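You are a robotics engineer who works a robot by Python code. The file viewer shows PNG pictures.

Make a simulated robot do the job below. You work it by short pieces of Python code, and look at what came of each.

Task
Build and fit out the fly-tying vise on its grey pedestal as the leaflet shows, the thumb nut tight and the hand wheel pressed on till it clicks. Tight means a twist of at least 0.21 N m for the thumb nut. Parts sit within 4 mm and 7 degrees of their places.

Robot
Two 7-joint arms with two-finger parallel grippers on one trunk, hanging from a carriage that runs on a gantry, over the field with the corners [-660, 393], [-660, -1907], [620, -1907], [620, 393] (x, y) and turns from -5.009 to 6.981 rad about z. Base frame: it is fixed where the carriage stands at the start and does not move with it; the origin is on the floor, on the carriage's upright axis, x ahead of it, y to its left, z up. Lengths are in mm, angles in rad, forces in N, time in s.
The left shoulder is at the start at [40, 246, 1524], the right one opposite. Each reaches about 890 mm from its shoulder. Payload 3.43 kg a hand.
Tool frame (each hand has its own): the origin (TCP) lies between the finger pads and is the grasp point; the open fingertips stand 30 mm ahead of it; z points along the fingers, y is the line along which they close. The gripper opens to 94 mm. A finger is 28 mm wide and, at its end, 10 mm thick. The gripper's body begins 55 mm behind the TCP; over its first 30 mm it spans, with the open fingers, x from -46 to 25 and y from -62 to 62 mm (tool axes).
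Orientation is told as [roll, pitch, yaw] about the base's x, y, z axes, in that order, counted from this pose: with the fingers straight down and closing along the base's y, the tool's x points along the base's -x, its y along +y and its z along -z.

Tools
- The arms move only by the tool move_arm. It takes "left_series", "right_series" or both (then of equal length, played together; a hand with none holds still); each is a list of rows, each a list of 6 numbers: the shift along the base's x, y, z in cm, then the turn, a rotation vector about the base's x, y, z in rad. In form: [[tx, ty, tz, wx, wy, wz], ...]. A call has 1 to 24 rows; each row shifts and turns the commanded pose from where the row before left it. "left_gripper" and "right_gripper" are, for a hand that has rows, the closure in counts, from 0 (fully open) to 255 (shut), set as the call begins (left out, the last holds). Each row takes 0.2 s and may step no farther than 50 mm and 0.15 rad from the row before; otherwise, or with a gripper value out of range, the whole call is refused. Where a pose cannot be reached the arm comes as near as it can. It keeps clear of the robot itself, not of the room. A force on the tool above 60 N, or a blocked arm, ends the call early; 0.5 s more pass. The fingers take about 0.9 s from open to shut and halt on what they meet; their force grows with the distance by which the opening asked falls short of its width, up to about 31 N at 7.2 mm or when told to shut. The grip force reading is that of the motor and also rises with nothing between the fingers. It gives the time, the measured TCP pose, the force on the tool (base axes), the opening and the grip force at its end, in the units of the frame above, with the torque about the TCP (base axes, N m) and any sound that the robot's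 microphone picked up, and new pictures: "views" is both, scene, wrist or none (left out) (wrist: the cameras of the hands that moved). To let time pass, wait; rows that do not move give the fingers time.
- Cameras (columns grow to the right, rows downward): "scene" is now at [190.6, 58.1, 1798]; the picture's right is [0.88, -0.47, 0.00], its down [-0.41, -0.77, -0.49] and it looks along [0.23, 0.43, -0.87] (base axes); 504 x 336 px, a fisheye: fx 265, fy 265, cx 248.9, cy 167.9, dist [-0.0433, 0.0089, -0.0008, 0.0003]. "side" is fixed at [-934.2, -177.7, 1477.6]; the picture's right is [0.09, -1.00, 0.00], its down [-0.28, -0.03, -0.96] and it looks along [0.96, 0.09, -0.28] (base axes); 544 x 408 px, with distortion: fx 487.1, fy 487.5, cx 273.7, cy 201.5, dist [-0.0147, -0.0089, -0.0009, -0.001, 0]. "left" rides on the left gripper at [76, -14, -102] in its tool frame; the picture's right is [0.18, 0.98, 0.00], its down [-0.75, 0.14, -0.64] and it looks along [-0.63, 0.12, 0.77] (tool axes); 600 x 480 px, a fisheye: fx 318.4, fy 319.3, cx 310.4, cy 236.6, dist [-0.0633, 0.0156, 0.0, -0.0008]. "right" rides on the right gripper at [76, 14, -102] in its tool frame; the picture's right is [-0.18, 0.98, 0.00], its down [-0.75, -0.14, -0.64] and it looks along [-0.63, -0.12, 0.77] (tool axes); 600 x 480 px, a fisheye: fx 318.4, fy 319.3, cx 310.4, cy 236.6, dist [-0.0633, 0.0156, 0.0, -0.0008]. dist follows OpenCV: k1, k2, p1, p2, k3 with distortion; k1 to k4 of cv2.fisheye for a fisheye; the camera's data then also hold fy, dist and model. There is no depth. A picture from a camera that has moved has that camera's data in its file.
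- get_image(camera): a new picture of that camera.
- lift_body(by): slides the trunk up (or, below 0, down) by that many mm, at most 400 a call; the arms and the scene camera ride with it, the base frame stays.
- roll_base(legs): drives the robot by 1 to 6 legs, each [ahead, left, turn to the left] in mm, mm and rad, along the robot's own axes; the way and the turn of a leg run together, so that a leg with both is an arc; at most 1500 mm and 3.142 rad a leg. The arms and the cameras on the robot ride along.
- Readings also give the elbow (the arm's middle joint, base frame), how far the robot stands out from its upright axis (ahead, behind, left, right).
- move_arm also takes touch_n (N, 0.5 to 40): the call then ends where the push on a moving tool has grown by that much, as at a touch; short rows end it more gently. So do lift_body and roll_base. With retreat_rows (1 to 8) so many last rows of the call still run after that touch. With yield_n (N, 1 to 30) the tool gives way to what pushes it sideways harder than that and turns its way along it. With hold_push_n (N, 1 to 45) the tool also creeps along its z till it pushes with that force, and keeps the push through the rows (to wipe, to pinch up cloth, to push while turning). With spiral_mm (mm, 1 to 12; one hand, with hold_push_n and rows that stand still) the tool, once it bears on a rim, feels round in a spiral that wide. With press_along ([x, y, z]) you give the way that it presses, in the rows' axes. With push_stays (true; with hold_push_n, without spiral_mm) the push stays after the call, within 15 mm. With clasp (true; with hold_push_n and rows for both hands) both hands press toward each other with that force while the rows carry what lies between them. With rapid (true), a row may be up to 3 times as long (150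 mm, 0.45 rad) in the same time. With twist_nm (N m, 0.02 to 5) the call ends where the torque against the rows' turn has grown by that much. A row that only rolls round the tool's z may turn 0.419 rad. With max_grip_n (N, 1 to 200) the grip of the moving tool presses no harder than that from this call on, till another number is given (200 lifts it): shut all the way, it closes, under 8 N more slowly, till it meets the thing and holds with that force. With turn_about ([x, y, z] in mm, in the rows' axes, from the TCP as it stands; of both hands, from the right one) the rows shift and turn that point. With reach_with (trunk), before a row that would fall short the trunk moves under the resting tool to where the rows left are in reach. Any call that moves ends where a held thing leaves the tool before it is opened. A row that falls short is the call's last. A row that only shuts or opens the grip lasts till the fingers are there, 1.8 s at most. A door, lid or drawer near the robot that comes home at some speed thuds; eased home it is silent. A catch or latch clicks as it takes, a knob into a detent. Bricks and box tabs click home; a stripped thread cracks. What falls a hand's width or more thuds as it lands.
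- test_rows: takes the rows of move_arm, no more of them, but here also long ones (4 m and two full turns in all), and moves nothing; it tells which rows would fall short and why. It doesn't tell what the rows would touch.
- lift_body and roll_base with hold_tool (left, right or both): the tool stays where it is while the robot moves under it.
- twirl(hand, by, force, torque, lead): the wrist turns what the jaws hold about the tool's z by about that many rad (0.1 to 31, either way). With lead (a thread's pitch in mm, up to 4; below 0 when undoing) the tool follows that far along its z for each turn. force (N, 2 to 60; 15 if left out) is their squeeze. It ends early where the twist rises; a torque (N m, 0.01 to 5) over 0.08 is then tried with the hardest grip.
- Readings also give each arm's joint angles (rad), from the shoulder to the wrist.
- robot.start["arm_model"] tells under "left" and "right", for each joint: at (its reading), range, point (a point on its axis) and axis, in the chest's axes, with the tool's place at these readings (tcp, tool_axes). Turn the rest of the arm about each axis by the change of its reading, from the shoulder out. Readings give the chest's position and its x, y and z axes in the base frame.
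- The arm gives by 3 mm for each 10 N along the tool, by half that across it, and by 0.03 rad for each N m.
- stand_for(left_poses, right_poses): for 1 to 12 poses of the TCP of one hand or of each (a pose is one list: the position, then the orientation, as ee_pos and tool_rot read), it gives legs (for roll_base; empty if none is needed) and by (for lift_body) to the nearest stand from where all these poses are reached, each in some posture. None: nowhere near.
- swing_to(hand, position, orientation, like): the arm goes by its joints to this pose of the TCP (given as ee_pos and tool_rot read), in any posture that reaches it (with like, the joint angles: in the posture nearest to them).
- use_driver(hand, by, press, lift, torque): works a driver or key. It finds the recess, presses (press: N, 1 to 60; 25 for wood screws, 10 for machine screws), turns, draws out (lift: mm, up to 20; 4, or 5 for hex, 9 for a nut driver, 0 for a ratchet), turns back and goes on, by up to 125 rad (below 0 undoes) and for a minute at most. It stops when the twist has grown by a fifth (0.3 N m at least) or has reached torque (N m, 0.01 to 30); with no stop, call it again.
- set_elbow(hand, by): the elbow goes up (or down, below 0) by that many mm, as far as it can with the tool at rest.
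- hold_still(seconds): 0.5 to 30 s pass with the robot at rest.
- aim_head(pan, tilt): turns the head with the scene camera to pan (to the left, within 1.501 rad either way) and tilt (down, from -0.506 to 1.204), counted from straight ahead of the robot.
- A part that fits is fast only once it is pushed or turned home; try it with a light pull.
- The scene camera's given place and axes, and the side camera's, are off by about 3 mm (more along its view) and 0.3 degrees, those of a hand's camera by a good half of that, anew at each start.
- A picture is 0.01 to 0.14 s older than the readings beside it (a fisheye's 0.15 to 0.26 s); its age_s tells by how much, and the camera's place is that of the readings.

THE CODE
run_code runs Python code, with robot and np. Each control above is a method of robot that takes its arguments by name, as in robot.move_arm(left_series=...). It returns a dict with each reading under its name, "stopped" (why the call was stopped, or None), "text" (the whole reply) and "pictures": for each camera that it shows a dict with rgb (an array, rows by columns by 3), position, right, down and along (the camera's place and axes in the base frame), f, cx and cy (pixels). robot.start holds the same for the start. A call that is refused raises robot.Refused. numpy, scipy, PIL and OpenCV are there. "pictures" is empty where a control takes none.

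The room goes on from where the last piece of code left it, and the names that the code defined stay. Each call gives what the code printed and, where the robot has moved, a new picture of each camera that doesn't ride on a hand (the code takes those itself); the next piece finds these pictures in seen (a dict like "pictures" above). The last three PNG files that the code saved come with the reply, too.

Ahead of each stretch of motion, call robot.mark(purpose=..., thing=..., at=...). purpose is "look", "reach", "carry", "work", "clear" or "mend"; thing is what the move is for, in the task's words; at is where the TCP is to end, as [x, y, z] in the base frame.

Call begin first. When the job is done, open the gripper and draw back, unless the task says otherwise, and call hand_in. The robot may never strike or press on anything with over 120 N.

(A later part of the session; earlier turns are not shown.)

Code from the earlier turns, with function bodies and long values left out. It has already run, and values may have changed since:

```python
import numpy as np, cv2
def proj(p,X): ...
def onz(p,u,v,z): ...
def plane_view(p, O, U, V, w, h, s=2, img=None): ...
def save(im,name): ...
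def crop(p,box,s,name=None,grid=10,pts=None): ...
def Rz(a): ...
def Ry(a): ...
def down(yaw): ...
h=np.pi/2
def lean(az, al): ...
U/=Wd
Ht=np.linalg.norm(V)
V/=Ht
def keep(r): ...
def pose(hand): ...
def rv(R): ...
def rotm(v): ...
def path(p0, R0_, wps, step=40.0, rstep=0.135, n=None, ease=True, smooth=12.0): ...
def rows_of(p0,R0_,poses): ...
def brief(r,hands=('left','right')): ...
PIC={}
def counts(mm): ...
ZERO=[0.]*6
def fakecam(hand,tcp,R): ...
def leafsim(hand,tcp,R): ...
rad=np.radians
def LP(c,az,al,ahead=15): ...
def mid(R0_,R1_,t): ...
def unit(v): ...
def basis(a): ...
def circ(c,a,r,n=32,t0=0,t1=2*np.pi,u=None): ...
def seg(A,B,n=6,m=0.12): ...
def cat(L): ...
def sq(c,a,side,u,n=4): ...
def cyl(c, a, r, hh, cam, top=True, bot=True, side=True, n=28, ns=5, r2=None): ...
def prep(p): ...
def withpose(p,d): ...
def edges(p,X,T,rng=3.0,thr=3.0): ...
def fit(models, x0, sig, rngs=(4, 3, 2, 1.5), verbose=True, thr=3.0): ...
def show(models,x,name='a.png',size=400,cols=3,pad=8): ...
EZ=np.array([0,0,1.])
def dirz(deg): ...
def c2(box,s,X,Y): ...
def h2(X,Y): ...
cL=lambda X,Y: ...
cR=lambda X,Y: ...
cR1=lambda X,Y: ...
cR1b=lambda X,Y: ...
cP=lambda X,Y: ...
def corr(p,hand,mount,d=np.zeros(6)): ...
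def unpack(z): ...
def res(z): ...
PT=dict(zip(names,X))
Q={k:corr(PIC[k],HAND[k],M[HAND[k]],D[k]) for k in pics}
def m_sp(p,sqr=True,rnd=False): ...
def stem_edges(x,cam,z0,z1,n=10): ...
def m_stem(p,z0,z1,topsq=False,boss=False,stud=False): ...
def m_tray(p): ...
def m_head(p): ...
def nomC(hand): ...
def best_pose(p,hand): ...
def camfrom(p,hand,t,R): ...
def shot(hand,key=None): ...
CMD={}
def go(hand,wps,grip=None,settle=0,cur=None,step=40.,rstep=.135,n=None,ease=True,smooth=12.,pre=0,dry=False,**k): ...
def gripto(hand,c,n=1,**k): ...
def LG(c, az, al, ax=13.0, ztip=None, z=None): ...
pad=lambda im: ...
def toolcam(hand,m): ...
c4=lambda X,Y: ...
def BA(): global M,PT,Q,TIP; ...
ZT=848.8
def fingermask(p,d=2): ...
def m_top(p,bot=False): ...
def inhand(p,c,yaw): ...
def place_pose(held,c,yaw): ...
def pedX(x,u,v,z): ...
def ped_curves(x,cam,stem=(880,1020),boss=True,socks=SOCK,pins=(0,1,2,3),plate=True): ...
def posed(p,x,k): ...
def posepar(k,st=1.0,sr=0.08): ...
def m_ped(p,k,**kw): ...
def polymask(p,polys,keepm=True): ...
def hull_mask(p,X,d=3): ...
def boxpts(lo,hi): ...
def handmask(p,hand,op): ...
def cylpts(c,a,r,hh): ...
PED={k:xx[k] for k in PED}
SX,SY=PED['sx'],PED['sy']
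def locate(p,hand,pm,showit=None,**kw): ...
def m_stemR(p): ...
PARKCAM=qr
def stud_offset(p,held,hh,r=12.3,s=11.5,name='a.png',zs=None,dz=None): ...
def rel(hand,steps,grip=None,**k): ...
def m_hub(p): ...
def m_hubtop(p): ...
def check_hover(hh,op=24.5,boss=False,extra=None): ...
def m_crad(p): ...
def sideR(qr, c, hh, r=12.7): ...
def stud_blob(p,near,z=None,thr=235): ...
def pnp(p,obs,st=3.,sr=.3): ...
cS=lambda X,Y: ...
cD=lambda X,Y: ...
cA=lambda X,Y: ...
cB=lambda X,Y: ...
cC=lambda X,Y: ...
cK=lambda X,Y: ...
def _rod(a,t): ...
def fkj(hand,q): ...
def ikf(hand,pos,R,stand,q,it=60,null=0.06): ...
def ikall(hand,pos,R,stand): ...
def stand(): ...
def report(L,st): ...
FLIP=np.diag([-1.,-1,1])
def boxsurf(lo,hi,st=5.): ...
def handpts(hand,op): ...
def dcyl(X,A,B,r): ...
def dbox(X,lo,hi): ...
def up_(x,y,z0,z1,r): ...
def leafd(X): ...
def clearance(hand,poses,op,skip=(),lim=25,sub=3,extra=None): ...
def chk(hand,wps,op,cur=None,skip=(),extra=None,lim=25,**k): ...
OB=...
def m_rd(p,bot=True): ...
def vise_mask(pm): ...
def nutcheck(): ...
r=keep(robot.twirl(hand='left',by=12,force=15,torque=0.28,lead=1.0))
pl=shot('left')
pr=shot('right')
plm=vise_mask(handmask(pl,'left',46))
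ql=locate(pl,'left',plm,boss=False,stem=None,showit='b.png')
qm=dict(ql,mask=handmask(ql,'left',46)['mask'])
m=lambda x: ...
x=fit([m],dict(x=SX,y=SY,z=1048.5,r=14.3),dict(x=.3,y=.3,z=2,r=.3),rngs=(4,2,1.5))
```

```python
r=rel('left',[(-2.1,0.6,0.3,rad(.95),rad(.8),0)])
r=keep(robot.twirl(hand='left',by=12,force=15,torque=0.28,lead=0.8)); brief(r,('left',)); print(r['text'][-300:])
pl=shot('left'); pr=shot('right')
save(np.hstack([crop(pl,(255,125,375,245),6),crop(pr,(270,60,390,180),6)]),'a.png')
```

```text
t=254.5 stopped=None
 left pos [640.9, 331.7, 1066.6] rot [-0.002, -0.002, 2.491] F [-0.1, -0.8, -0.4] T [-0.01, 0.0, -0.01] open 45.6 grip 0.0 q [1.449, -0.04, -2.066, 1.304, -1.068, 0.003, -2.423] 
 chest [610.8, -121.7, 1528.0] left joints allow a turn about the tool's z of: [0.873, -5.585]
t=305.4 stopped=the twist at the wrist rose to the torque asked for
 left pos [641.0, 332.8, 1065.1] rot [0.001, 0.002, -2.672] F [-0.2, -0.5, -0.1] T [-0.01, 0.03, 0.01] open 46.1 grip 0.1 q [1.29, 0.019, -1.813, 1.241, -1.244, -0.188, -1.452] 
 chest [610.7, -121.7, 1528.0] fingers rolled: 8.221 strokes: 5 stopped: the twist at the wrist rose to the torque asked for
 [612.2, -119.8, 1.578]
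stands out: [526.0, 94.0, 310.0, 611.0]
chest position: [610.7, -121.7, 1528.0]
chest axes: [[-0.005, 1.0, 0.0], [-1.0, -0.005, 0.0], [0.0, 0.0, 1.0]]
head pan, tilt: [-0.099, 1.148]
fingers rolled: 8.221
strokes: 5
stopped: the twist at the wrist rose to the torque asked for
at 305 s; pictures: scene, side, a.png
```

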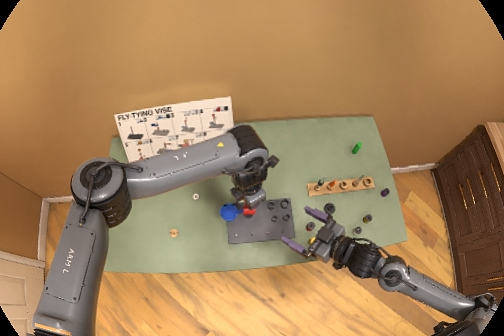

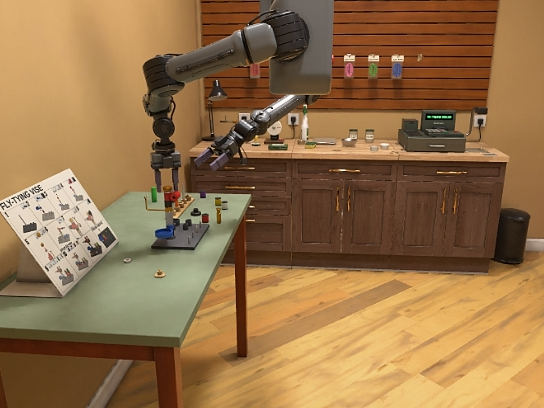

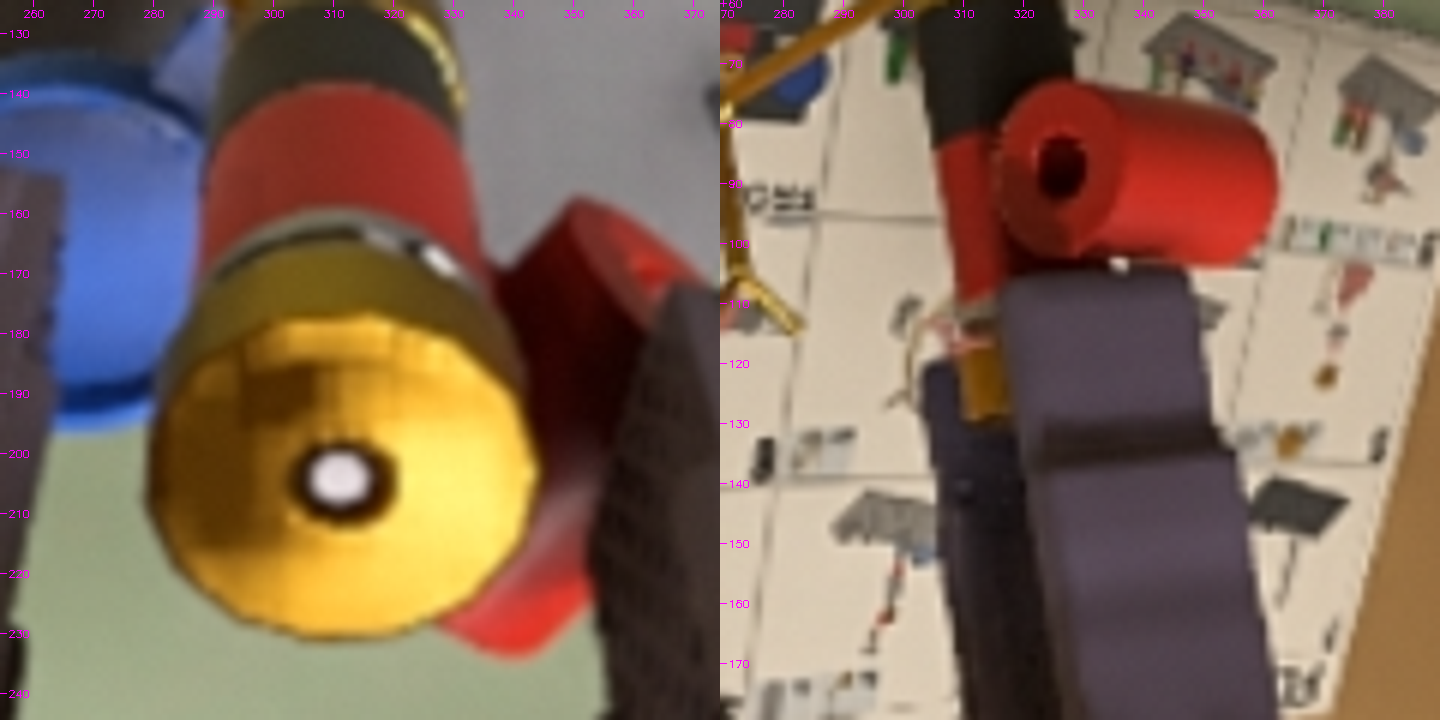

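```python
def m_barrel(p,bore=True):
    def f(x):
        a=rotm(np.radians([0,x['pit'],x['yaw']]))@np.array([1.,0,0]); b=np.array([x['x'],x['y'],x['z']]); sg=np.sign((p['position']-b)@a)
        L=[cyl(b+a*sg*x['H']/2,a*sg,x['R'],x['H'],p['position'],n=30,ns=8)]
        if bore: L.append(circ(b+a*sg*x['H']/2,a,x['ri'],16))
        return (p,*cat(L))
    return f
qr=dict(PARKCAM,rgb=pr['rgb'],lin=prep(pr))
qh=dict(ql,mask=hull_mask(handmask(ql,'left',46),cylpts([SX,SY,1049],EZ,14,16),1)['mask'])
ms=[m_barrel(qr),m_barrel(qh)]
BAR=fit(ms,dict(x=SX,y=SY-25.9,z=1017,yaw=0,pit=0,R=13.4,H=33.9,ri=5.2),dict(x=1.5,y=.5,z=1,yaw=3,pit=1,R=.2,H=.3,ri=.5),rngs=(3,2,1.5))
show(ms,BAR,'a.png',size=600)
BC=np.array([BAR['x'],BAR['y'],BAR['z']])
def held_R(Rpick,psi,e,a):
    F0=np.array([dirz(psi),np.cross(EZ,dirz(psi)),EZ]).T; e=unit(e); a=unit(a); F1=np.array([e,np.cross(a,e),a]).T
    return F1@F0.T@Rpick
EX=np.array([1.,0,0])
def ebeta(b): return np.array([0,np.cos(rad(b)),-np.sin(rad(b))])
def pair(nm,c,psi,al,ztip,zref,cfin,a,betas,flip=False,ax=None):
    ax=(30*np.sin(rad(al))-14*np.cos(rad(al))-2) if ax is None else ax
    t,R=LG(c,psi,al,ax=ax,ztip=ztip)
    if flip: R=R@FLIP
    loc=R.T@(np.array([c[0],c[1],zref])-t); L=[(nm+'%d'%psi,'right',t,R)]
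    for b in betas:
        R2=held_R(R,psi,ebeta(b),a); L.append((nm+'b%d'%b,'right',np.array(cfin)-R2@loc,R2))
    return L
Lc=pair('Jtop',[910,402],100,65,911,909,BC-EX*80,-EX,(0,30))+pair('Jund',[910,402],90,60,911,909,BC-EX*80,-EX,(0,30),flip=True)
Lc+=pair('W',[944.6,317.6],90,65,ZT+2,ZT,BC+EX*50,-EX,(0,25))
Lc+=[('ring0','right',np.array([450,418,880.]),down(rad(130))),('ringpl','right',BC+EX*47,Ry(h)@down(h)),('hold','left',*LG(BC-EX*32,0,50,ax=0,z=1030))]
for st in (stand(),[500,-40,1470,1.578],[500,-40,1400,1.578]):
    print(st); report(Lc,st)
```

```text
x=640.52(0.10) y=306.34(0.07) z=1016.27(0.09) yaw=-0.30(0.23) pit=-0.21(0.24) R=13.64(0.06) H=33.83(0.18) ri=5.14(0.10) | n=137 med=0.25
[612.2, -119.8, 1528.0, 1.578]
Jtop100    right err   0.0 margin 0.80 [ 0.37  0.76 -1.46  1.24  0.67 -0.17 -2.  ] elbow [1069.   23. 1281.]
Jtopb0     right err  28.4 margin 0.02 [ 0.69 -0.38 -2.38  0.69 -0.08 -1.9  -2.22] elbow [ 711.   99. 1277.]
Jtopb30    right err   0.0 margin 0.18 [ 0.74 -0.18 -1.82  1.12 -0.48 -1.83 -2.34] elbow [ 766.  137. 1281.]
Jund90     right err   0.0 margin 0.97 [ 0.11  0.66 -0.96  1.35  0.49 -0.3   0.89] elbow [1046.  -27. 1249.]
Jundb0     right err  64.6 margin 0.02 [ 0.63 -0.38 -2.37  0.55  0.02 -1.89  0.81] elbow [ 710.   84. 1268.]
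Jundb30    right err   0.0 margin 0.15 [ 0.75 -0.22 -1.93  1.05  0.   -1.85  0.42] elbow [ 753.  133. 1282.]
W90        right err   0.0 margin 0.76 [-0.06  0.58 -0.93  1.12  0.67  0.03 -2.24] elbow [1023.  -75. 1230.]
Wb0        right err   0.0 margin 0.06 [-0.09 -0.34 -0.67  0.88  1.31  0.49  1.98] elbow [ 726.  -82. 1215.]
Wb25       right err   0.0 margin 0.14 [-0.19 -0.26 -0.74  1.34  1.22 -0.03  1.45] elbow [ 751. -116. 1207.]
ring0      right err 162.8 margin 0.02 [ 0.83 -0.38 -0.13  0.05 -0.06 -1.02  0.03] elbow [ 727.  173. 1339.]
ringpl     right err   0.0 margin 0.91 [ 0.59  0.55 -1.37  1.   -0.38  1.09  1.93] elbow [1007.   98. 1277.]
hold       left  err   0.0 margin 0.64 [ 1.02  0.57 -1.81  1.51 -0.35  0.19 -2.36] elbow [ 207.  171. 1364.]
[500, -40, 1470, 1.578]
Jtop100    right err   0.0 margin 0.76 [ 0.12  1.12 -1.29  1.53  0.71 -0.06 -1.99] elbow [1038.   34. 1299.]
Jtopb0     right err   0.0 margin 0.10 [-0.41 -0.3  -0.75  1.34  1.23  0.58  1.7 ] elbow [ 625. -105. 1170.]
Jtopb30    right err   0.0 margin 0.11 [-0.43 -0.29 -0.85  1.68  1.3   0.02  1.17] elbow [ 627. -114. 1173.]
Jund90     right err   0.0 margin 0.86 [-0.27  0.98 -0.66  1.66  0.46 -0.22  0.96] elbow [1016.  -27. 1266.]
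Jundb0     right err   0.0 margin 0.03 [-0.31 -0.34 -0.81  1.2   1.44  0.52 -1.32] elbow [ 612.  -74. 1167.]
Jundb30    right err   0.5 margin 0.02 [-0.43 -0.38 -0.8   1.59  1.32  0.11 -1.97] elbow [ 600. -107. 1183.]
W90        right err   0.0 margin 0.73 [-0.43  0.85 -0.63  1.41  0.63  0.12 -2.2 ] elbow [ 988.  -72. 1242.]
Wb0        right err   0.0 margin 0.34 [-0.55 -0.06 -0.59  1.67  1.03  0.46  1.67] elbow [ 710. -151. 1168.]
Wb25       right err   0.0 margin 0.37 [-0.56 -0.03 -0.66  1.95  1.09 -0.05  1.26] elbow [ 716. -158. 1171.]
ring0      right err   0.0 margin 0.27 [ 0.6  -0.13 -0.81  0.77 -0.89 -1.13  0.91] elbow [ 677.  206. 1207.]
ringpl     right err   0.0 margin 0.92 [ 0.46  0.99 -1.32  1.46 -0.29  1.09  1.98] elbow [1011.  104. 1283.]
hold       left  err   0.0 margin 0.75 [ 0.97  0.44 -1.72  1.77 -0.42 -0.18 -2.23] elbow [ 135.  258. 1286.]
[500, -40, 1400, 1.578]
Jtop100    right err   0.0 margin 0.73 [ 0.14  1.31 -1.29  1.78  0.69 -0.16 -1.99] elbow [1065.   30. 1286.]
Jtopb0     right err   0.0 margin 0.14 [-0.5  -0.26 -0.83  1.64  1.16  0.53  1.45] elbow [ 636. -136. 1109.]
Jtopb30    right err   0.0 margin 0.08 [-0.47 -0.32 -0.93  1.89  1.35  0.02  0.95] elbow [ 615. -125. 1113.]
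Jund90     right err   0.0 margin 0.64 [ 0.43  1.31 -1.59  1.87  0.72 -0.45  1.22] elbow [1065.   52. 1294.]
Jundb0     right err   0.0 margin 0.09 [-0.44 -0.32 -0.85  1.55  1.3   0.54 -1.63] elbow [ 619. -115. 1106.]
Jundb30    right err 125.4 margin 0.02 [ 0.89  0.16 -1.93  1.95 -0.   -1.99  0.42] elbow [ 770.  257. 1177.]
W90        right err   0.0 margin 0.60 [-0.56  1.04 -0.6   1.69  0.7  -0.04 -2.17] elbow [1031.  -72. 1229.]
Wb0        right err   0.0 margin 0.40 [-0.6  -0.   -0.67  1.94  1.03  0.37  1.49] elbow [ 728. -169. 1106.]
Wb25       right err   0.0 margin 0.33 [-0.6  -0.07 -0.72  2.17  1.13 -0.08  1.04] elbow [ 704. -169. 1109.]
ring0      right err   0.0 margin 0.31 [ 1.21 -0.09 -1.91  1.01 -1.13 -0.15  2.01] elbow [ 682.  310. 1271.]
ringpl     right err   0.0 margin 0.82 [ 0.19  1.04 -0.81  1.67 -0.64  0.96  1.89] elbow [1026.   61. 1217.]
hold       left  err   0.0 margin 0.61 [ 0.83  0.47 -1.36  1.91 -0.74 -0.29 -2.2 ] elbow [ 127.  236. 1192.]
at 305 s; pictures: a.png
```

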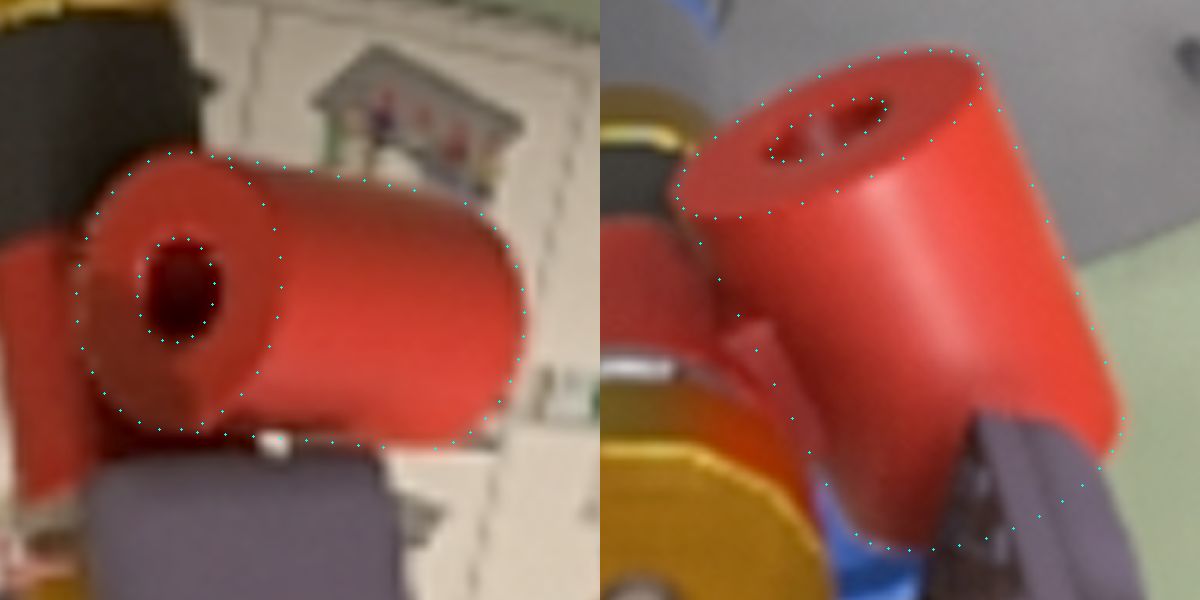

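```python
import time
def chain(hand,poses,st,q0,sub=4):
    q,e,mg,Ps=ikf(hand,*poses[0],st,q0,it=40); out=[(e,mg)]
    for (a,A),(b,B) in zip(poses[:-1],poses[1:]):
        for t in np.linspace(0,1,sub+1)[1:]:
            q,e,mg,Ps=ikf(hand,a+(b-a)*t,rotm(t*rv(B@A.T))@A,st,q,it=14 if t<1 else 30)
        out.append((e,mg))
    return out,q,Ps
t0=time.time()
for st in (stand(),[520,-120,1528,1.578],[440,-120,1528,1.578],[440,-40,1528,1.578],[440,-120,1450,1.578],[500,-60,1450,1.578]):
    s=''
    for nm,L in (('J75',pair('J',[910,402],100,75,911,909,BC-EX*80,-EX,(15,40,65,90))),('W',pair('W',[944.6,317.6],90,65,ZT+2,ZT,BC+EX*50,-EX,(0,20,40,60)))):
        s+='\n   '+nm
        for l in L[1:]:
            o,q,Ps=chain('right',[L[0][2:],(L[0][2]+EZ*180,L[0][3]),l[2:]],st,[.4,.8,-1.4,1.3,.6,-.2,-2.])
            s+=' | %s e%.0f m%.2f j7 %.1f'%(l[0],o[-1][0],o[-1][1],q[6])
    q,e,mg,Ps=ikall('right',np.array([450,418,880.]),down(rad(130)),st); s+='\n   ring e%.0f m%.2f'%(e,mg)
    q,e,mg,Ps=ikall('left',*LG(BC-EX*32,0,50,ax=0,z=1030),st); s+=' hold e%.0f m%.2f'%(e,mg)
    print(st,s)
print(time.time()-t0)
```

```text
[612.2, -119.8, 1528.0, 1.578] 
   J75 | Jb15 e0 m0.18 j7 -2.1 | Jb40 e0 m0.32 j7 -2.4 | Jb65 e0 m0.31 j7 -2.6 | Jb90 e0 m0.03 j7 -1.9
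   W | Wb0 e26 m0.02 j7 -2.1 | Wb20 e0 m0.08 j7 -2.2 | Wb40 e0 m0.19 j7 -2.5 | Wb60 e0 m0.18 j7 -2.7
   ring e163 m0.02 hold e0 m0.64
[520, -120, 1528, 1.578] 
   J75 | Jb15 e0 m0.11 j7 -1.9 | Jb40 e0 m0.32 j7 -2.4 | Jb65 e0 m0.29 j7 -2.7 | Jb90 e0 m0.23 j7 -1.7
   W | Wb0 e32 m0.02 j7 -1.9 | Wb20 e0 m0.10 j7 -2.0 | Wb40 e0 m0.27 j7 -2.4 | Wb60 e0 m0.26 j7 -2.7
   ring e88 m0.02 hold e0 m0.71
[440, -120, 1528, 1.578] 
   J75 | Jb15 e0 m0.10 j7 -1.8 | Jb40 e0 m0.38 j7 -2.4 | Jb65 e0 m0.26 j7 -2.7 | Jb90 e0 m0.27 j7 -1.7
   W | Wb0 e25 m0.02 j7 -1.8 | Wb20 e0 m0.13 j7 -1.7 | Wb40 e0 m0.38 j7 -2.4 | Wb60 e0 m0.35 j7 -2.7
   ring e19 m0.13 hold e0 m0.55
[440, -40, 1528, 1.578] 
   J75 | Jb15 e392 m0.02 j7 -3.0 | Jb40 e0 m0.20 j7 -2.2 | Jb65 e0 m0.25 j7 -2.8 | Jb90 e0 m0.27 j7 -1.5
   W | Wb0 e360 m0.02 j7 -3.0 | Wb20 e12 m0.02 j7 -2.0 | Wb40 e0 m0.20 j7 -2.1 | Wb60 e0 m0.30 j7 -2.7
   ring e0 m0.35 hold e0 m0.64
[440, -120, 1450, 1.578] 
   J75 | Jb15 e0 m0.02 j7 -2.2 | Jb40 e0 m0.24 j7 -2.5 | Jb65 e0 m0.21 j7 -1.2 | Jb90 e0 m0.28 j7 -1.6
   W | Wb0 e420 m0.02 j7 -3.0 | Wb20 e0 m0.06 j7 -2.0 | Wb40 e0 m0.27 j7 -2.6 | Wb60 e0 m0.06 j7 -2.9
   ring e0 m0.28 hold e0 m0.62
[500, -60, 1450, 1.578] 
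   J75 | Jb15 e522 m0.02 j7 -3.0 | Jb40 e0 m0.07 j7 -2.6 | Jb65 e12 m0.02 j7 -3.0 | Jb90 e0 m0.28 j7 -1.4
   W | Wb0 e493 m0.02 j7 -3.0 | Wb20 e578 m0.02 j7 -3.0 | Wb40 e0 m0.06 j7 -2.6 | Wb60 e5 m0.02 j7 -3.0
   ring e0 m0.25 hold e0 m0.75
14.086679458618164
at 305 s; pictures: none, as the robot has not moved
```

```python
OB.pop('nut'); OB['tnut']=up_(SX,SY,1030,1048.5,14.5)
CMD['left']=pose('left'); CMD['right']=best_pose(PIC['wash_on'],'right')
def both(wl,wr,gl=None,gr=None,settle=0,dry=False,nl=None,nr=None,dl=0,dr=0,rstep=.135,**k):
    PL=path(*CMD['left'],wl,n=nl,rstep=rstep); PR=path(*CMD['right'],wr,n=nr,rstep=rstep)
    a=[ZERO]*dl+rows_of(*CMD['left'],PL); b=[ZERO]*dr+rows_of(*CMD['right'],PR); n=max(len(a),len(b))+settle
    a+=[ZERO]*(n-len(a)); b+=[ZERO]*(n-len(b))
    if dry:
        print(n,robot.test_rows(left_series=a[:24],right_series=b[:24])['text']); return
    g={}
    if gl is not None: g['left_gripper']=int(gl)
    if gr is not None: g['right_gripper']=int(gr)
    for i in range(0,n,24):
        r=keep(robot.move_arm(left_series=a[i:i+24],right_series=b[i:i+24],**g,**k))
        if r['stopped']: break
    brief(r)
    for h_,P_ in (('left',PL),('right',PR)):
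        CMD[h_]=pose(h_) if r['stopped'] else P_[-1]; print(h_,'read-cmd',pose(h_)[0]-P_[-1][0],np.degrees(rv(pose(h_)[1]@P_[-1][1].T)))
    return r
c0,Rc=CMD['left']; Ro=lean(rad(100),0)
wl=[(c0+[0,0,32],Rc,20),([603,388,1112],Ro)]
JA=75; g,Rg=LG([910,402],100,JA,ax=30*np.sin(rad(JA))-14*np.cos(rad(JA))-5,ztip=910.5); pre=g-Rg[:,2]*52+[0,0,8]
r0,Rr0=CMD['right']
def rollto(R0_,R1_,t,sign):
    # swing the tool z directly, and roll about it the chosen way round
    ax=np.cross(R0_[:,2],R1_[:,2]); ang=np.arctan2(np.linalg.norm(ax),R0_[:,2]@R1_[:,2]); S_=unit(ax)*ang
    Rm=rotm(S_)@R0_; ro=np.arctan2(R1_[:,0]@Rm[:,1],R1_[:,0]@Rm[:,0])
    if ro*sign<0: ro+=sign*2*np.pi
    return rotm(S_*t)@R0_@Rz(ro*t)
wr=[([840,240,1100],rollto(Rr0,Rg,.33,-1)),([900,290,1040],rollto(Rr0,Rg,.66,-1)),(pre+[0,-8,20],rollto(Rr0,Rg,.97,-1)),(pre,Rg,20)]
print(g,pre); chk('right',wr+[(g,Rg)],36); chk('left',wl,46)
both(wl,wr,dry=True,rstep=.146)
print(len(path(r0,Rr0,wr,rstep=.146)))
```

```text
[913.53 381.95 931.79] [922.26 332.49 953.25]
clearance {'jaws': (8.5, 'finger', 24.7), 'orange': (10.1, 'finger', 25.0)}
clearance {'stem': (20.3, 'finger', 0.0), 'head': (4.6, 'finger', 0.0), 'tnut': (8.4, 'finger', 0.0)}
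22 every row is in reach
22
at 305 s; pictures: scene, side
```

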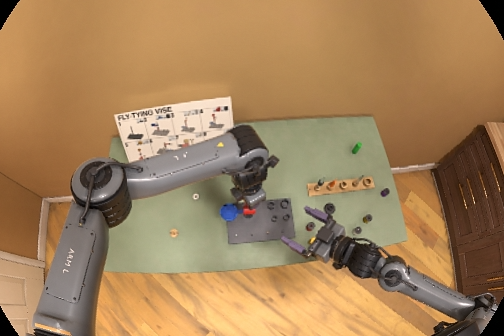

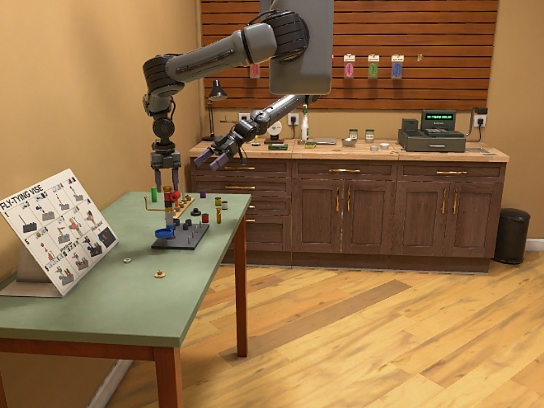

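```python
robot.mark(purpose='reach',thing='jaws',at=g.tolist())
both(wl,wr,gr=counts(36),settle=2,rstep=.146)
p=shot('right','jaw_pre'); pl=shot('left','obs0')
crop(p,(0,0,600,480),2,'a.png',grid=50); crop(pl,(0,0,600,480),2,'b.png',grid=50); crop(p,(250,0,400,260),5,'c.png')
```

```text
t=310.5 stopped=None
 left pos [602.8, 388.2, 1111.7] rot [0.0, 0.0, -1.399] F [0.2, -0.2, 0.5] T [-0.01, 0.02, 0.01] open 46.1 grip 0.0 q [1.398, 0.079, -1.799, 1.189, -1.283, -0.072, -0.283]
 right pos [921.4, 331.5, 953.5] rot [0.001, 1.302, -1.392] F [0.4, -0.2, -0.2] T [0.04, -0.01, 0.02] open 36.2 grip 0.0 q [-0.045, 0.702, -0.915, 1.321, 0.646, 0.138, -2.311] 
 chest [610.7, -121.7, 1528.1] left joints allow a turn about the tool's z of: [3.142, -3.316] right joints allow a turn about the tool's z of: [6.283, -0.873]
left read-cmd [-0.2  0.2 -0.3] [ 0.    0.   -0.16]
right read-cmd [-0.86 -0.99  0.25] [-0.39 -0.09  0.19]
at 311 s; pictures: scene, side, a.png, b.png, c.png
```

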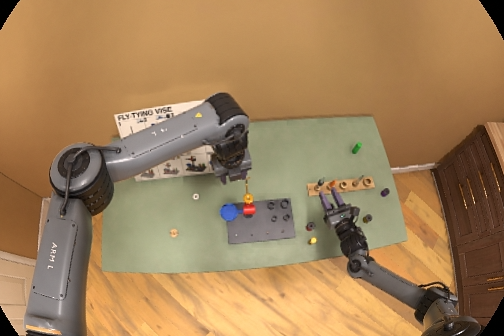

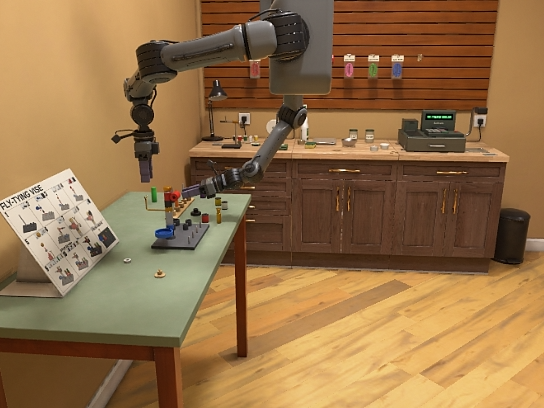

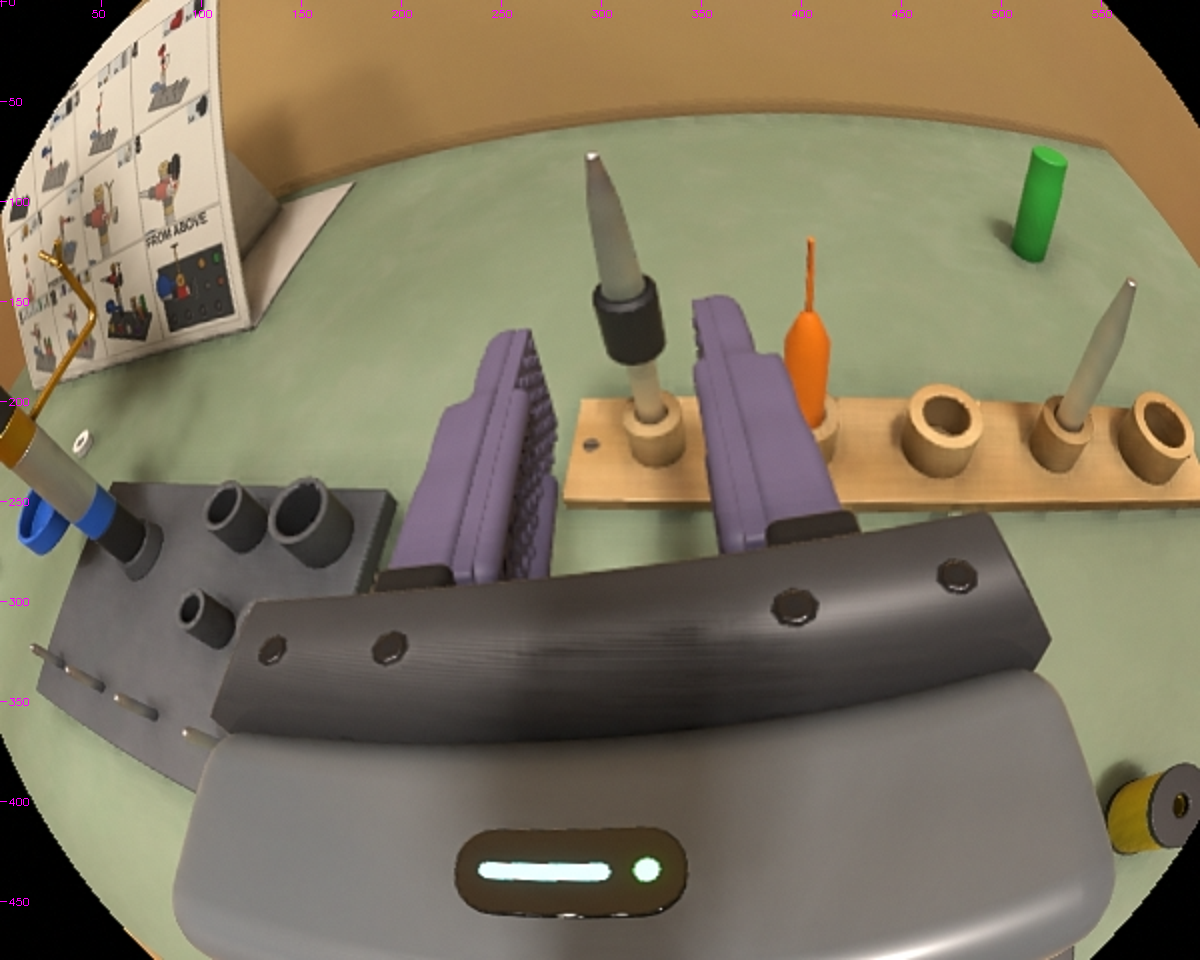

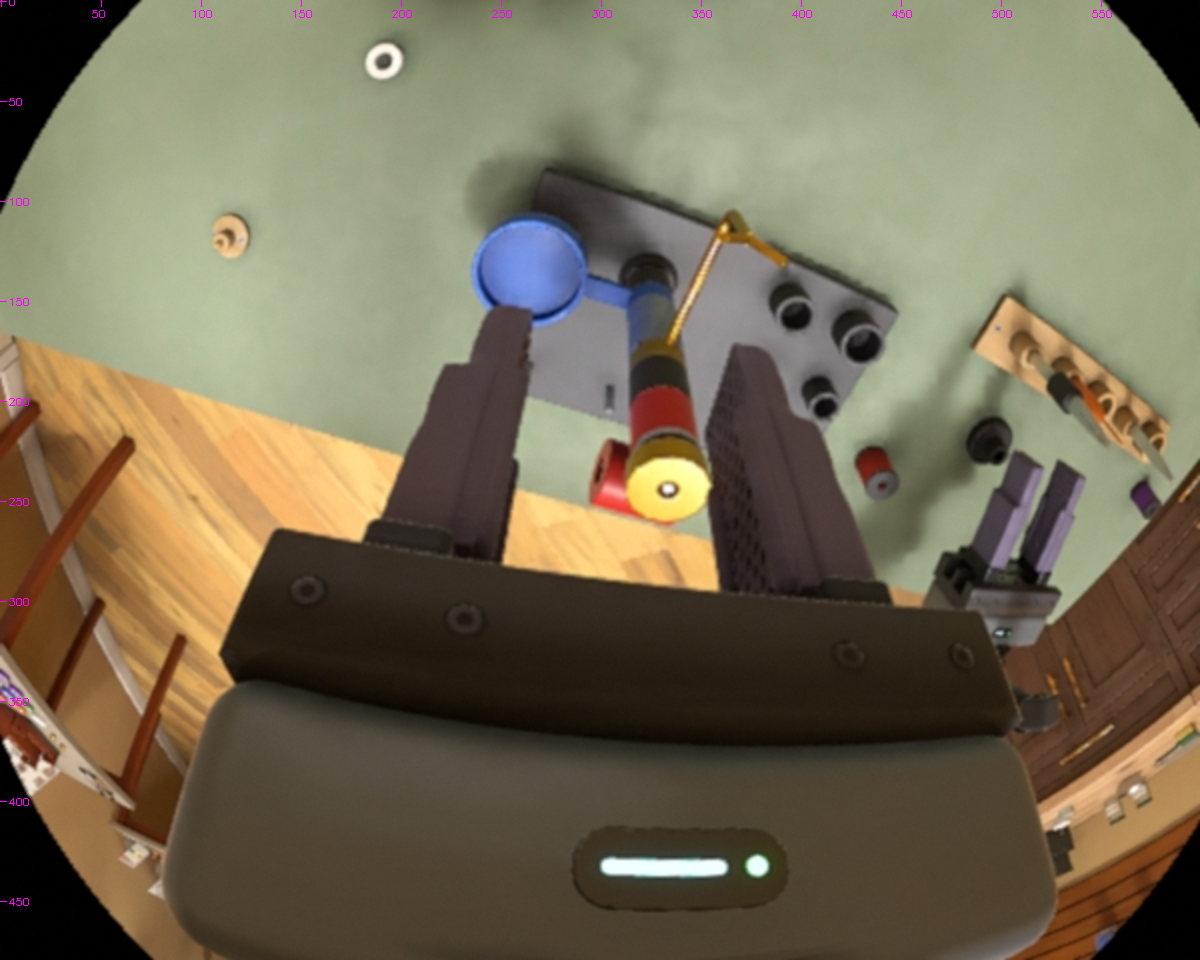

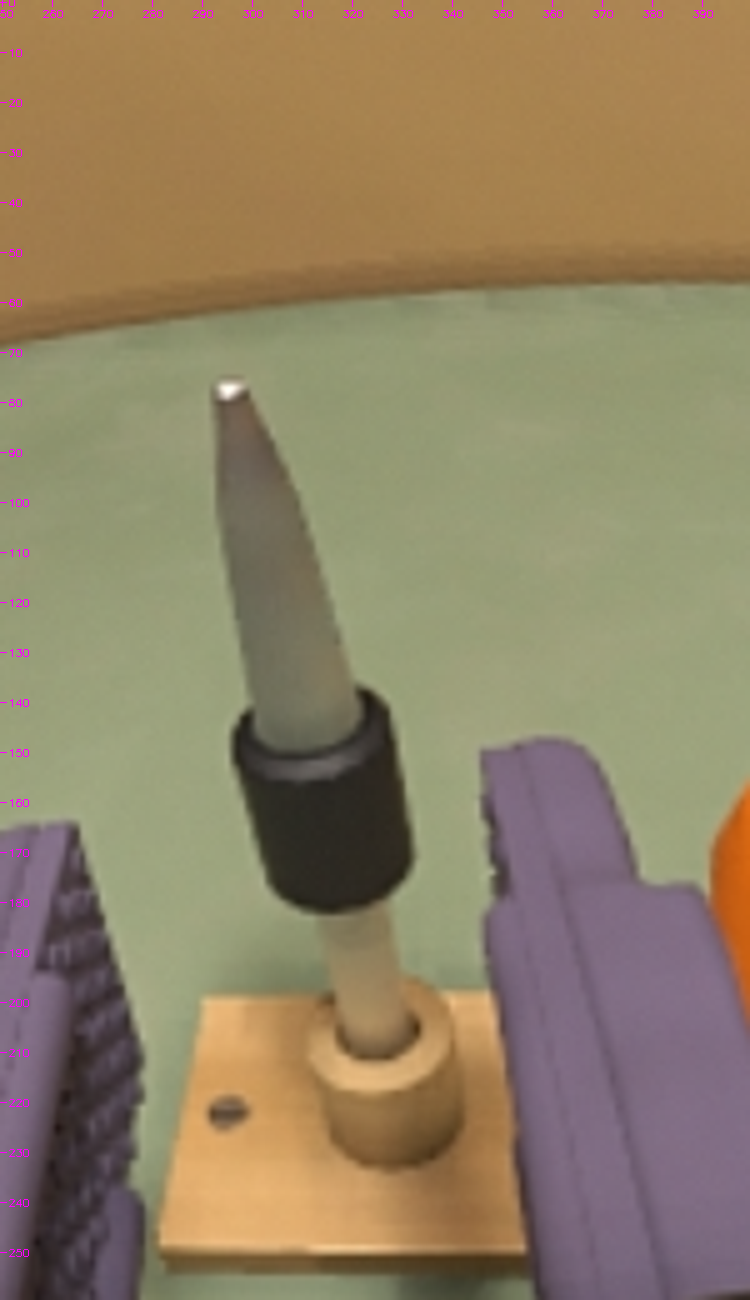

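```python
pm=vise_mask(handmask(p,'right',36)); QJ=locate(p,'right',pm,boss=True,stem=None); QJ['mask']=handmask(QJ,'right',36)['mask']; Q['jaw_pre']=QJ
QO=locate(pl,'left',vise_mask(handmask(pl,'left',46)),boss=False,stem=None); QO['mask']=handmask(QO,'left',46)['mask']; Q['obs0']=QO
def jaw_curves(c,a,x,cam,shaft=(3,28),endc=False,collar=True,taper=True):
    sg=1 if (cam-c)@a>x['hc']/2 else -1; L=[]
    if collar: L.append(cyl(c+a*x['hc'],a,x['rc'],x['hc'],cam,top=False,bot=sg>0,n=20,ns=6))
    if shaft: L.append(cyl(c-a*shaft[0],a,x['rs'],shaft[1]-shaft[0],cam,top=False,bot=False,ns=10))
    if endc: L.append(cyl(c,a,x['rs'],x['ls'],cam,top=False,bot=True,side=False,n=20))
    if taper:
        L.append(cyl(c+a*(x['hc']+x['l1']),a,x['r1'],x['l1']-5,cam,top=False,bot=False,ns=10,r2=x['r0']))
        L.append(cyl(c+a*(x['hc']+x['lt']),a,x['r2'],x['lt']-x['l1'],cam,top=sg>0,bot=False,ns=5,n=8,r2=x['r1']))
    return cat(L)
def m_jaw(p,**kw):
    def f(x):
        a=unit([np.tan(rad(x['tx'])),np.tan(rad(x['ty'])),1]); return (p,*jaw_curves(np.array([x['x'],x['y'],x['z']]),a,x,p['position'],**kw))
    return f
ms=[m_jaw(QJ,shaft=(12,30)),m_jaw(Q['right1'],shaft=(8,30)),m_jaw(Q['park'],shaft=None),m_jaw(QO,shaft=(8,30))]
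JAW=fit(ms,dict(x=910.5,y=402.5,z=909,tx=0,ty=0,rc=9.2,hc=23,rs=4.3,r0=5.8,r1=4.4,r2=1.6,l1=36,lt=50,ls=55),dict(x=2,y=2,z=2,tx=2,ty=2,rc=1,hc=2,rs=.6,r0=1,r1=1,r2=.6,l1=3,lt=3),rngs=(4,3,2,1.5))
show(ms,JAW,'a.png',size=650,cols=2)
```

```text
Ex=0.86(0.21) Ey=-0.12(0.28) Ez=-1.29(0.31) Ea=0.01(0.06) Eb=0.07(0.05) Ec=0.01(0.05) | n=185 med=0.22
Ex=-0.42(0.43) Ey=1.14(0.39) Ez=0.17(0.50) Ea=0.03(0.06) Eb=0.04(0.06) Ec=0.03(0.05) | n=145 med=0.23
x=910.60(0.05) y=402.43(0.08) z=910.37(0.19) tx=0.10(0.08) ty=0.16(0.12) rc=9.68(0.07) hc=21.27(1.50) rs=4.82(0.07) r0=6.35(0.15) r1=4.40(0.20) r2=1.73(0.12) l1=32.72(1.90) lt=49.03(1.51) | n=292 med=0.29
at 311 s; pictures: a.png
```

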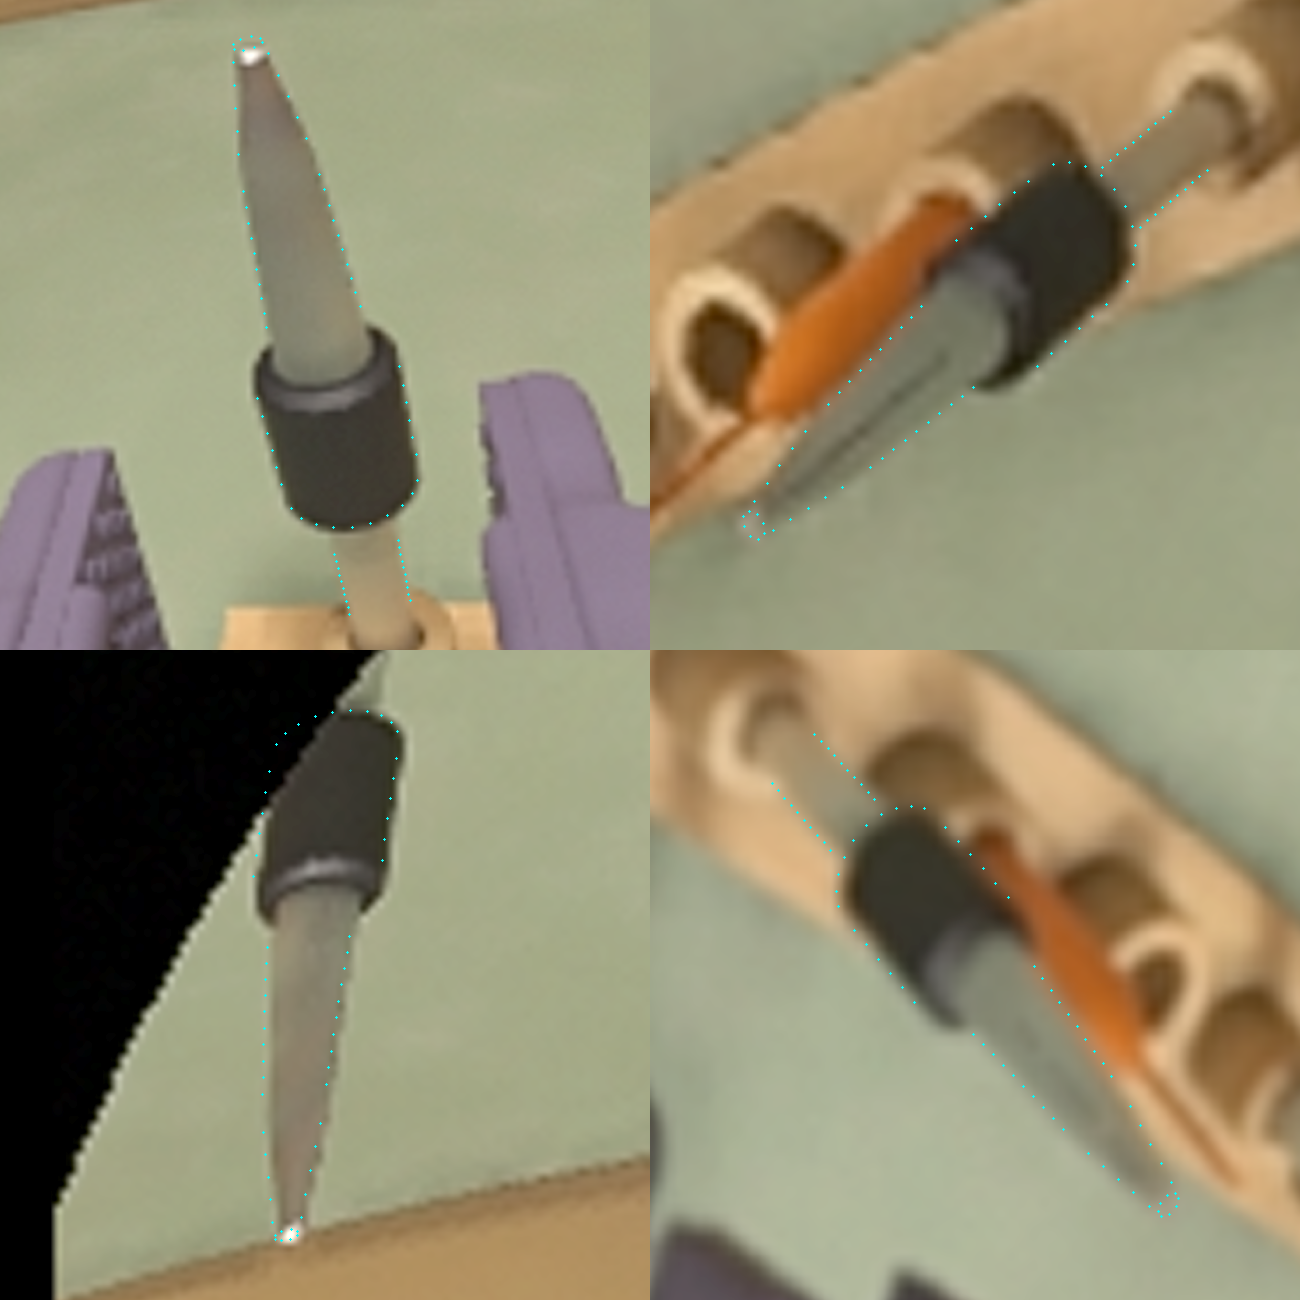

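```python
O2=PT['leafbl']-V*Ht
ims=[plane_view(Q['head_pre'],O2+U*305+V*215,U,V,100,70,7),plane_view(Q['head_pre'],O2+U*208+V*205,U,V,100,70,7),
     plane_view(Q['leafL2'],O2+U*208+V*205,U,V,100,70,7),plane_view(PIC['leafR'],O2+U*300+V*140,U,V,100,70,7),
     plane_view(PIC['leafR'],O2+U*120+V*115,U,V,100,70,7),plane_view(Q['grey_pre'],O2+U*10+V*215,U,V,100,70,7)]
save(np.vstack([np.hstack(ims[i:i+2]) for i in (0,2,4)]),'a.png')
def unwrap(p,x,s=8):
    th=np.radians(np.arange(0,360,.5)); zz=np.arange(48,2,-1/s); rr=np.interp(zz,[5,x['l1'],x['lt']],[x['r0'],x['r1'],x['r2']])
    X=np.stack([x['x']+rr[:,None]*np.cos(th),x['y']+rr[:,None]*np.sin(th),x['z']+x['hc']+zz[:,None]+0*th],-1)
    m=proj(p,X).astype(np.float32); im=cv2.remap(p['rgb'],m[...,0],m[...,1],cv2.INTER_CUBIC).astype(float)
    d=unit((p['position']-[x['x'],x['y'],0])*[1,1,0]); vis=(np.cos(th)*d[0]+np.sin(th)*d[1])>0.15
    g=im.mean(2); g=np.clip(128+(g-np.median(g[:,vis]))*5,0,255)*vis; return np.repeat(g[...,None],3,2).astype(np.uint8)
im=np.vstack([unwrap(q,JAW) for q in (Q['right1'],QO,QJ,Q['park'])]); im=np.ascontiguousarray(im)
for a in range(0,360,30): cv2.putText(im,str(a),(a*2,12),0,.4,(255,0,255),1); cv2.line(im,(a*2,0),(a*2,25),(255,0,255),1)
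save(im,'b.png')
```

```text
at 311 s; pictures: a.png, b.png
```

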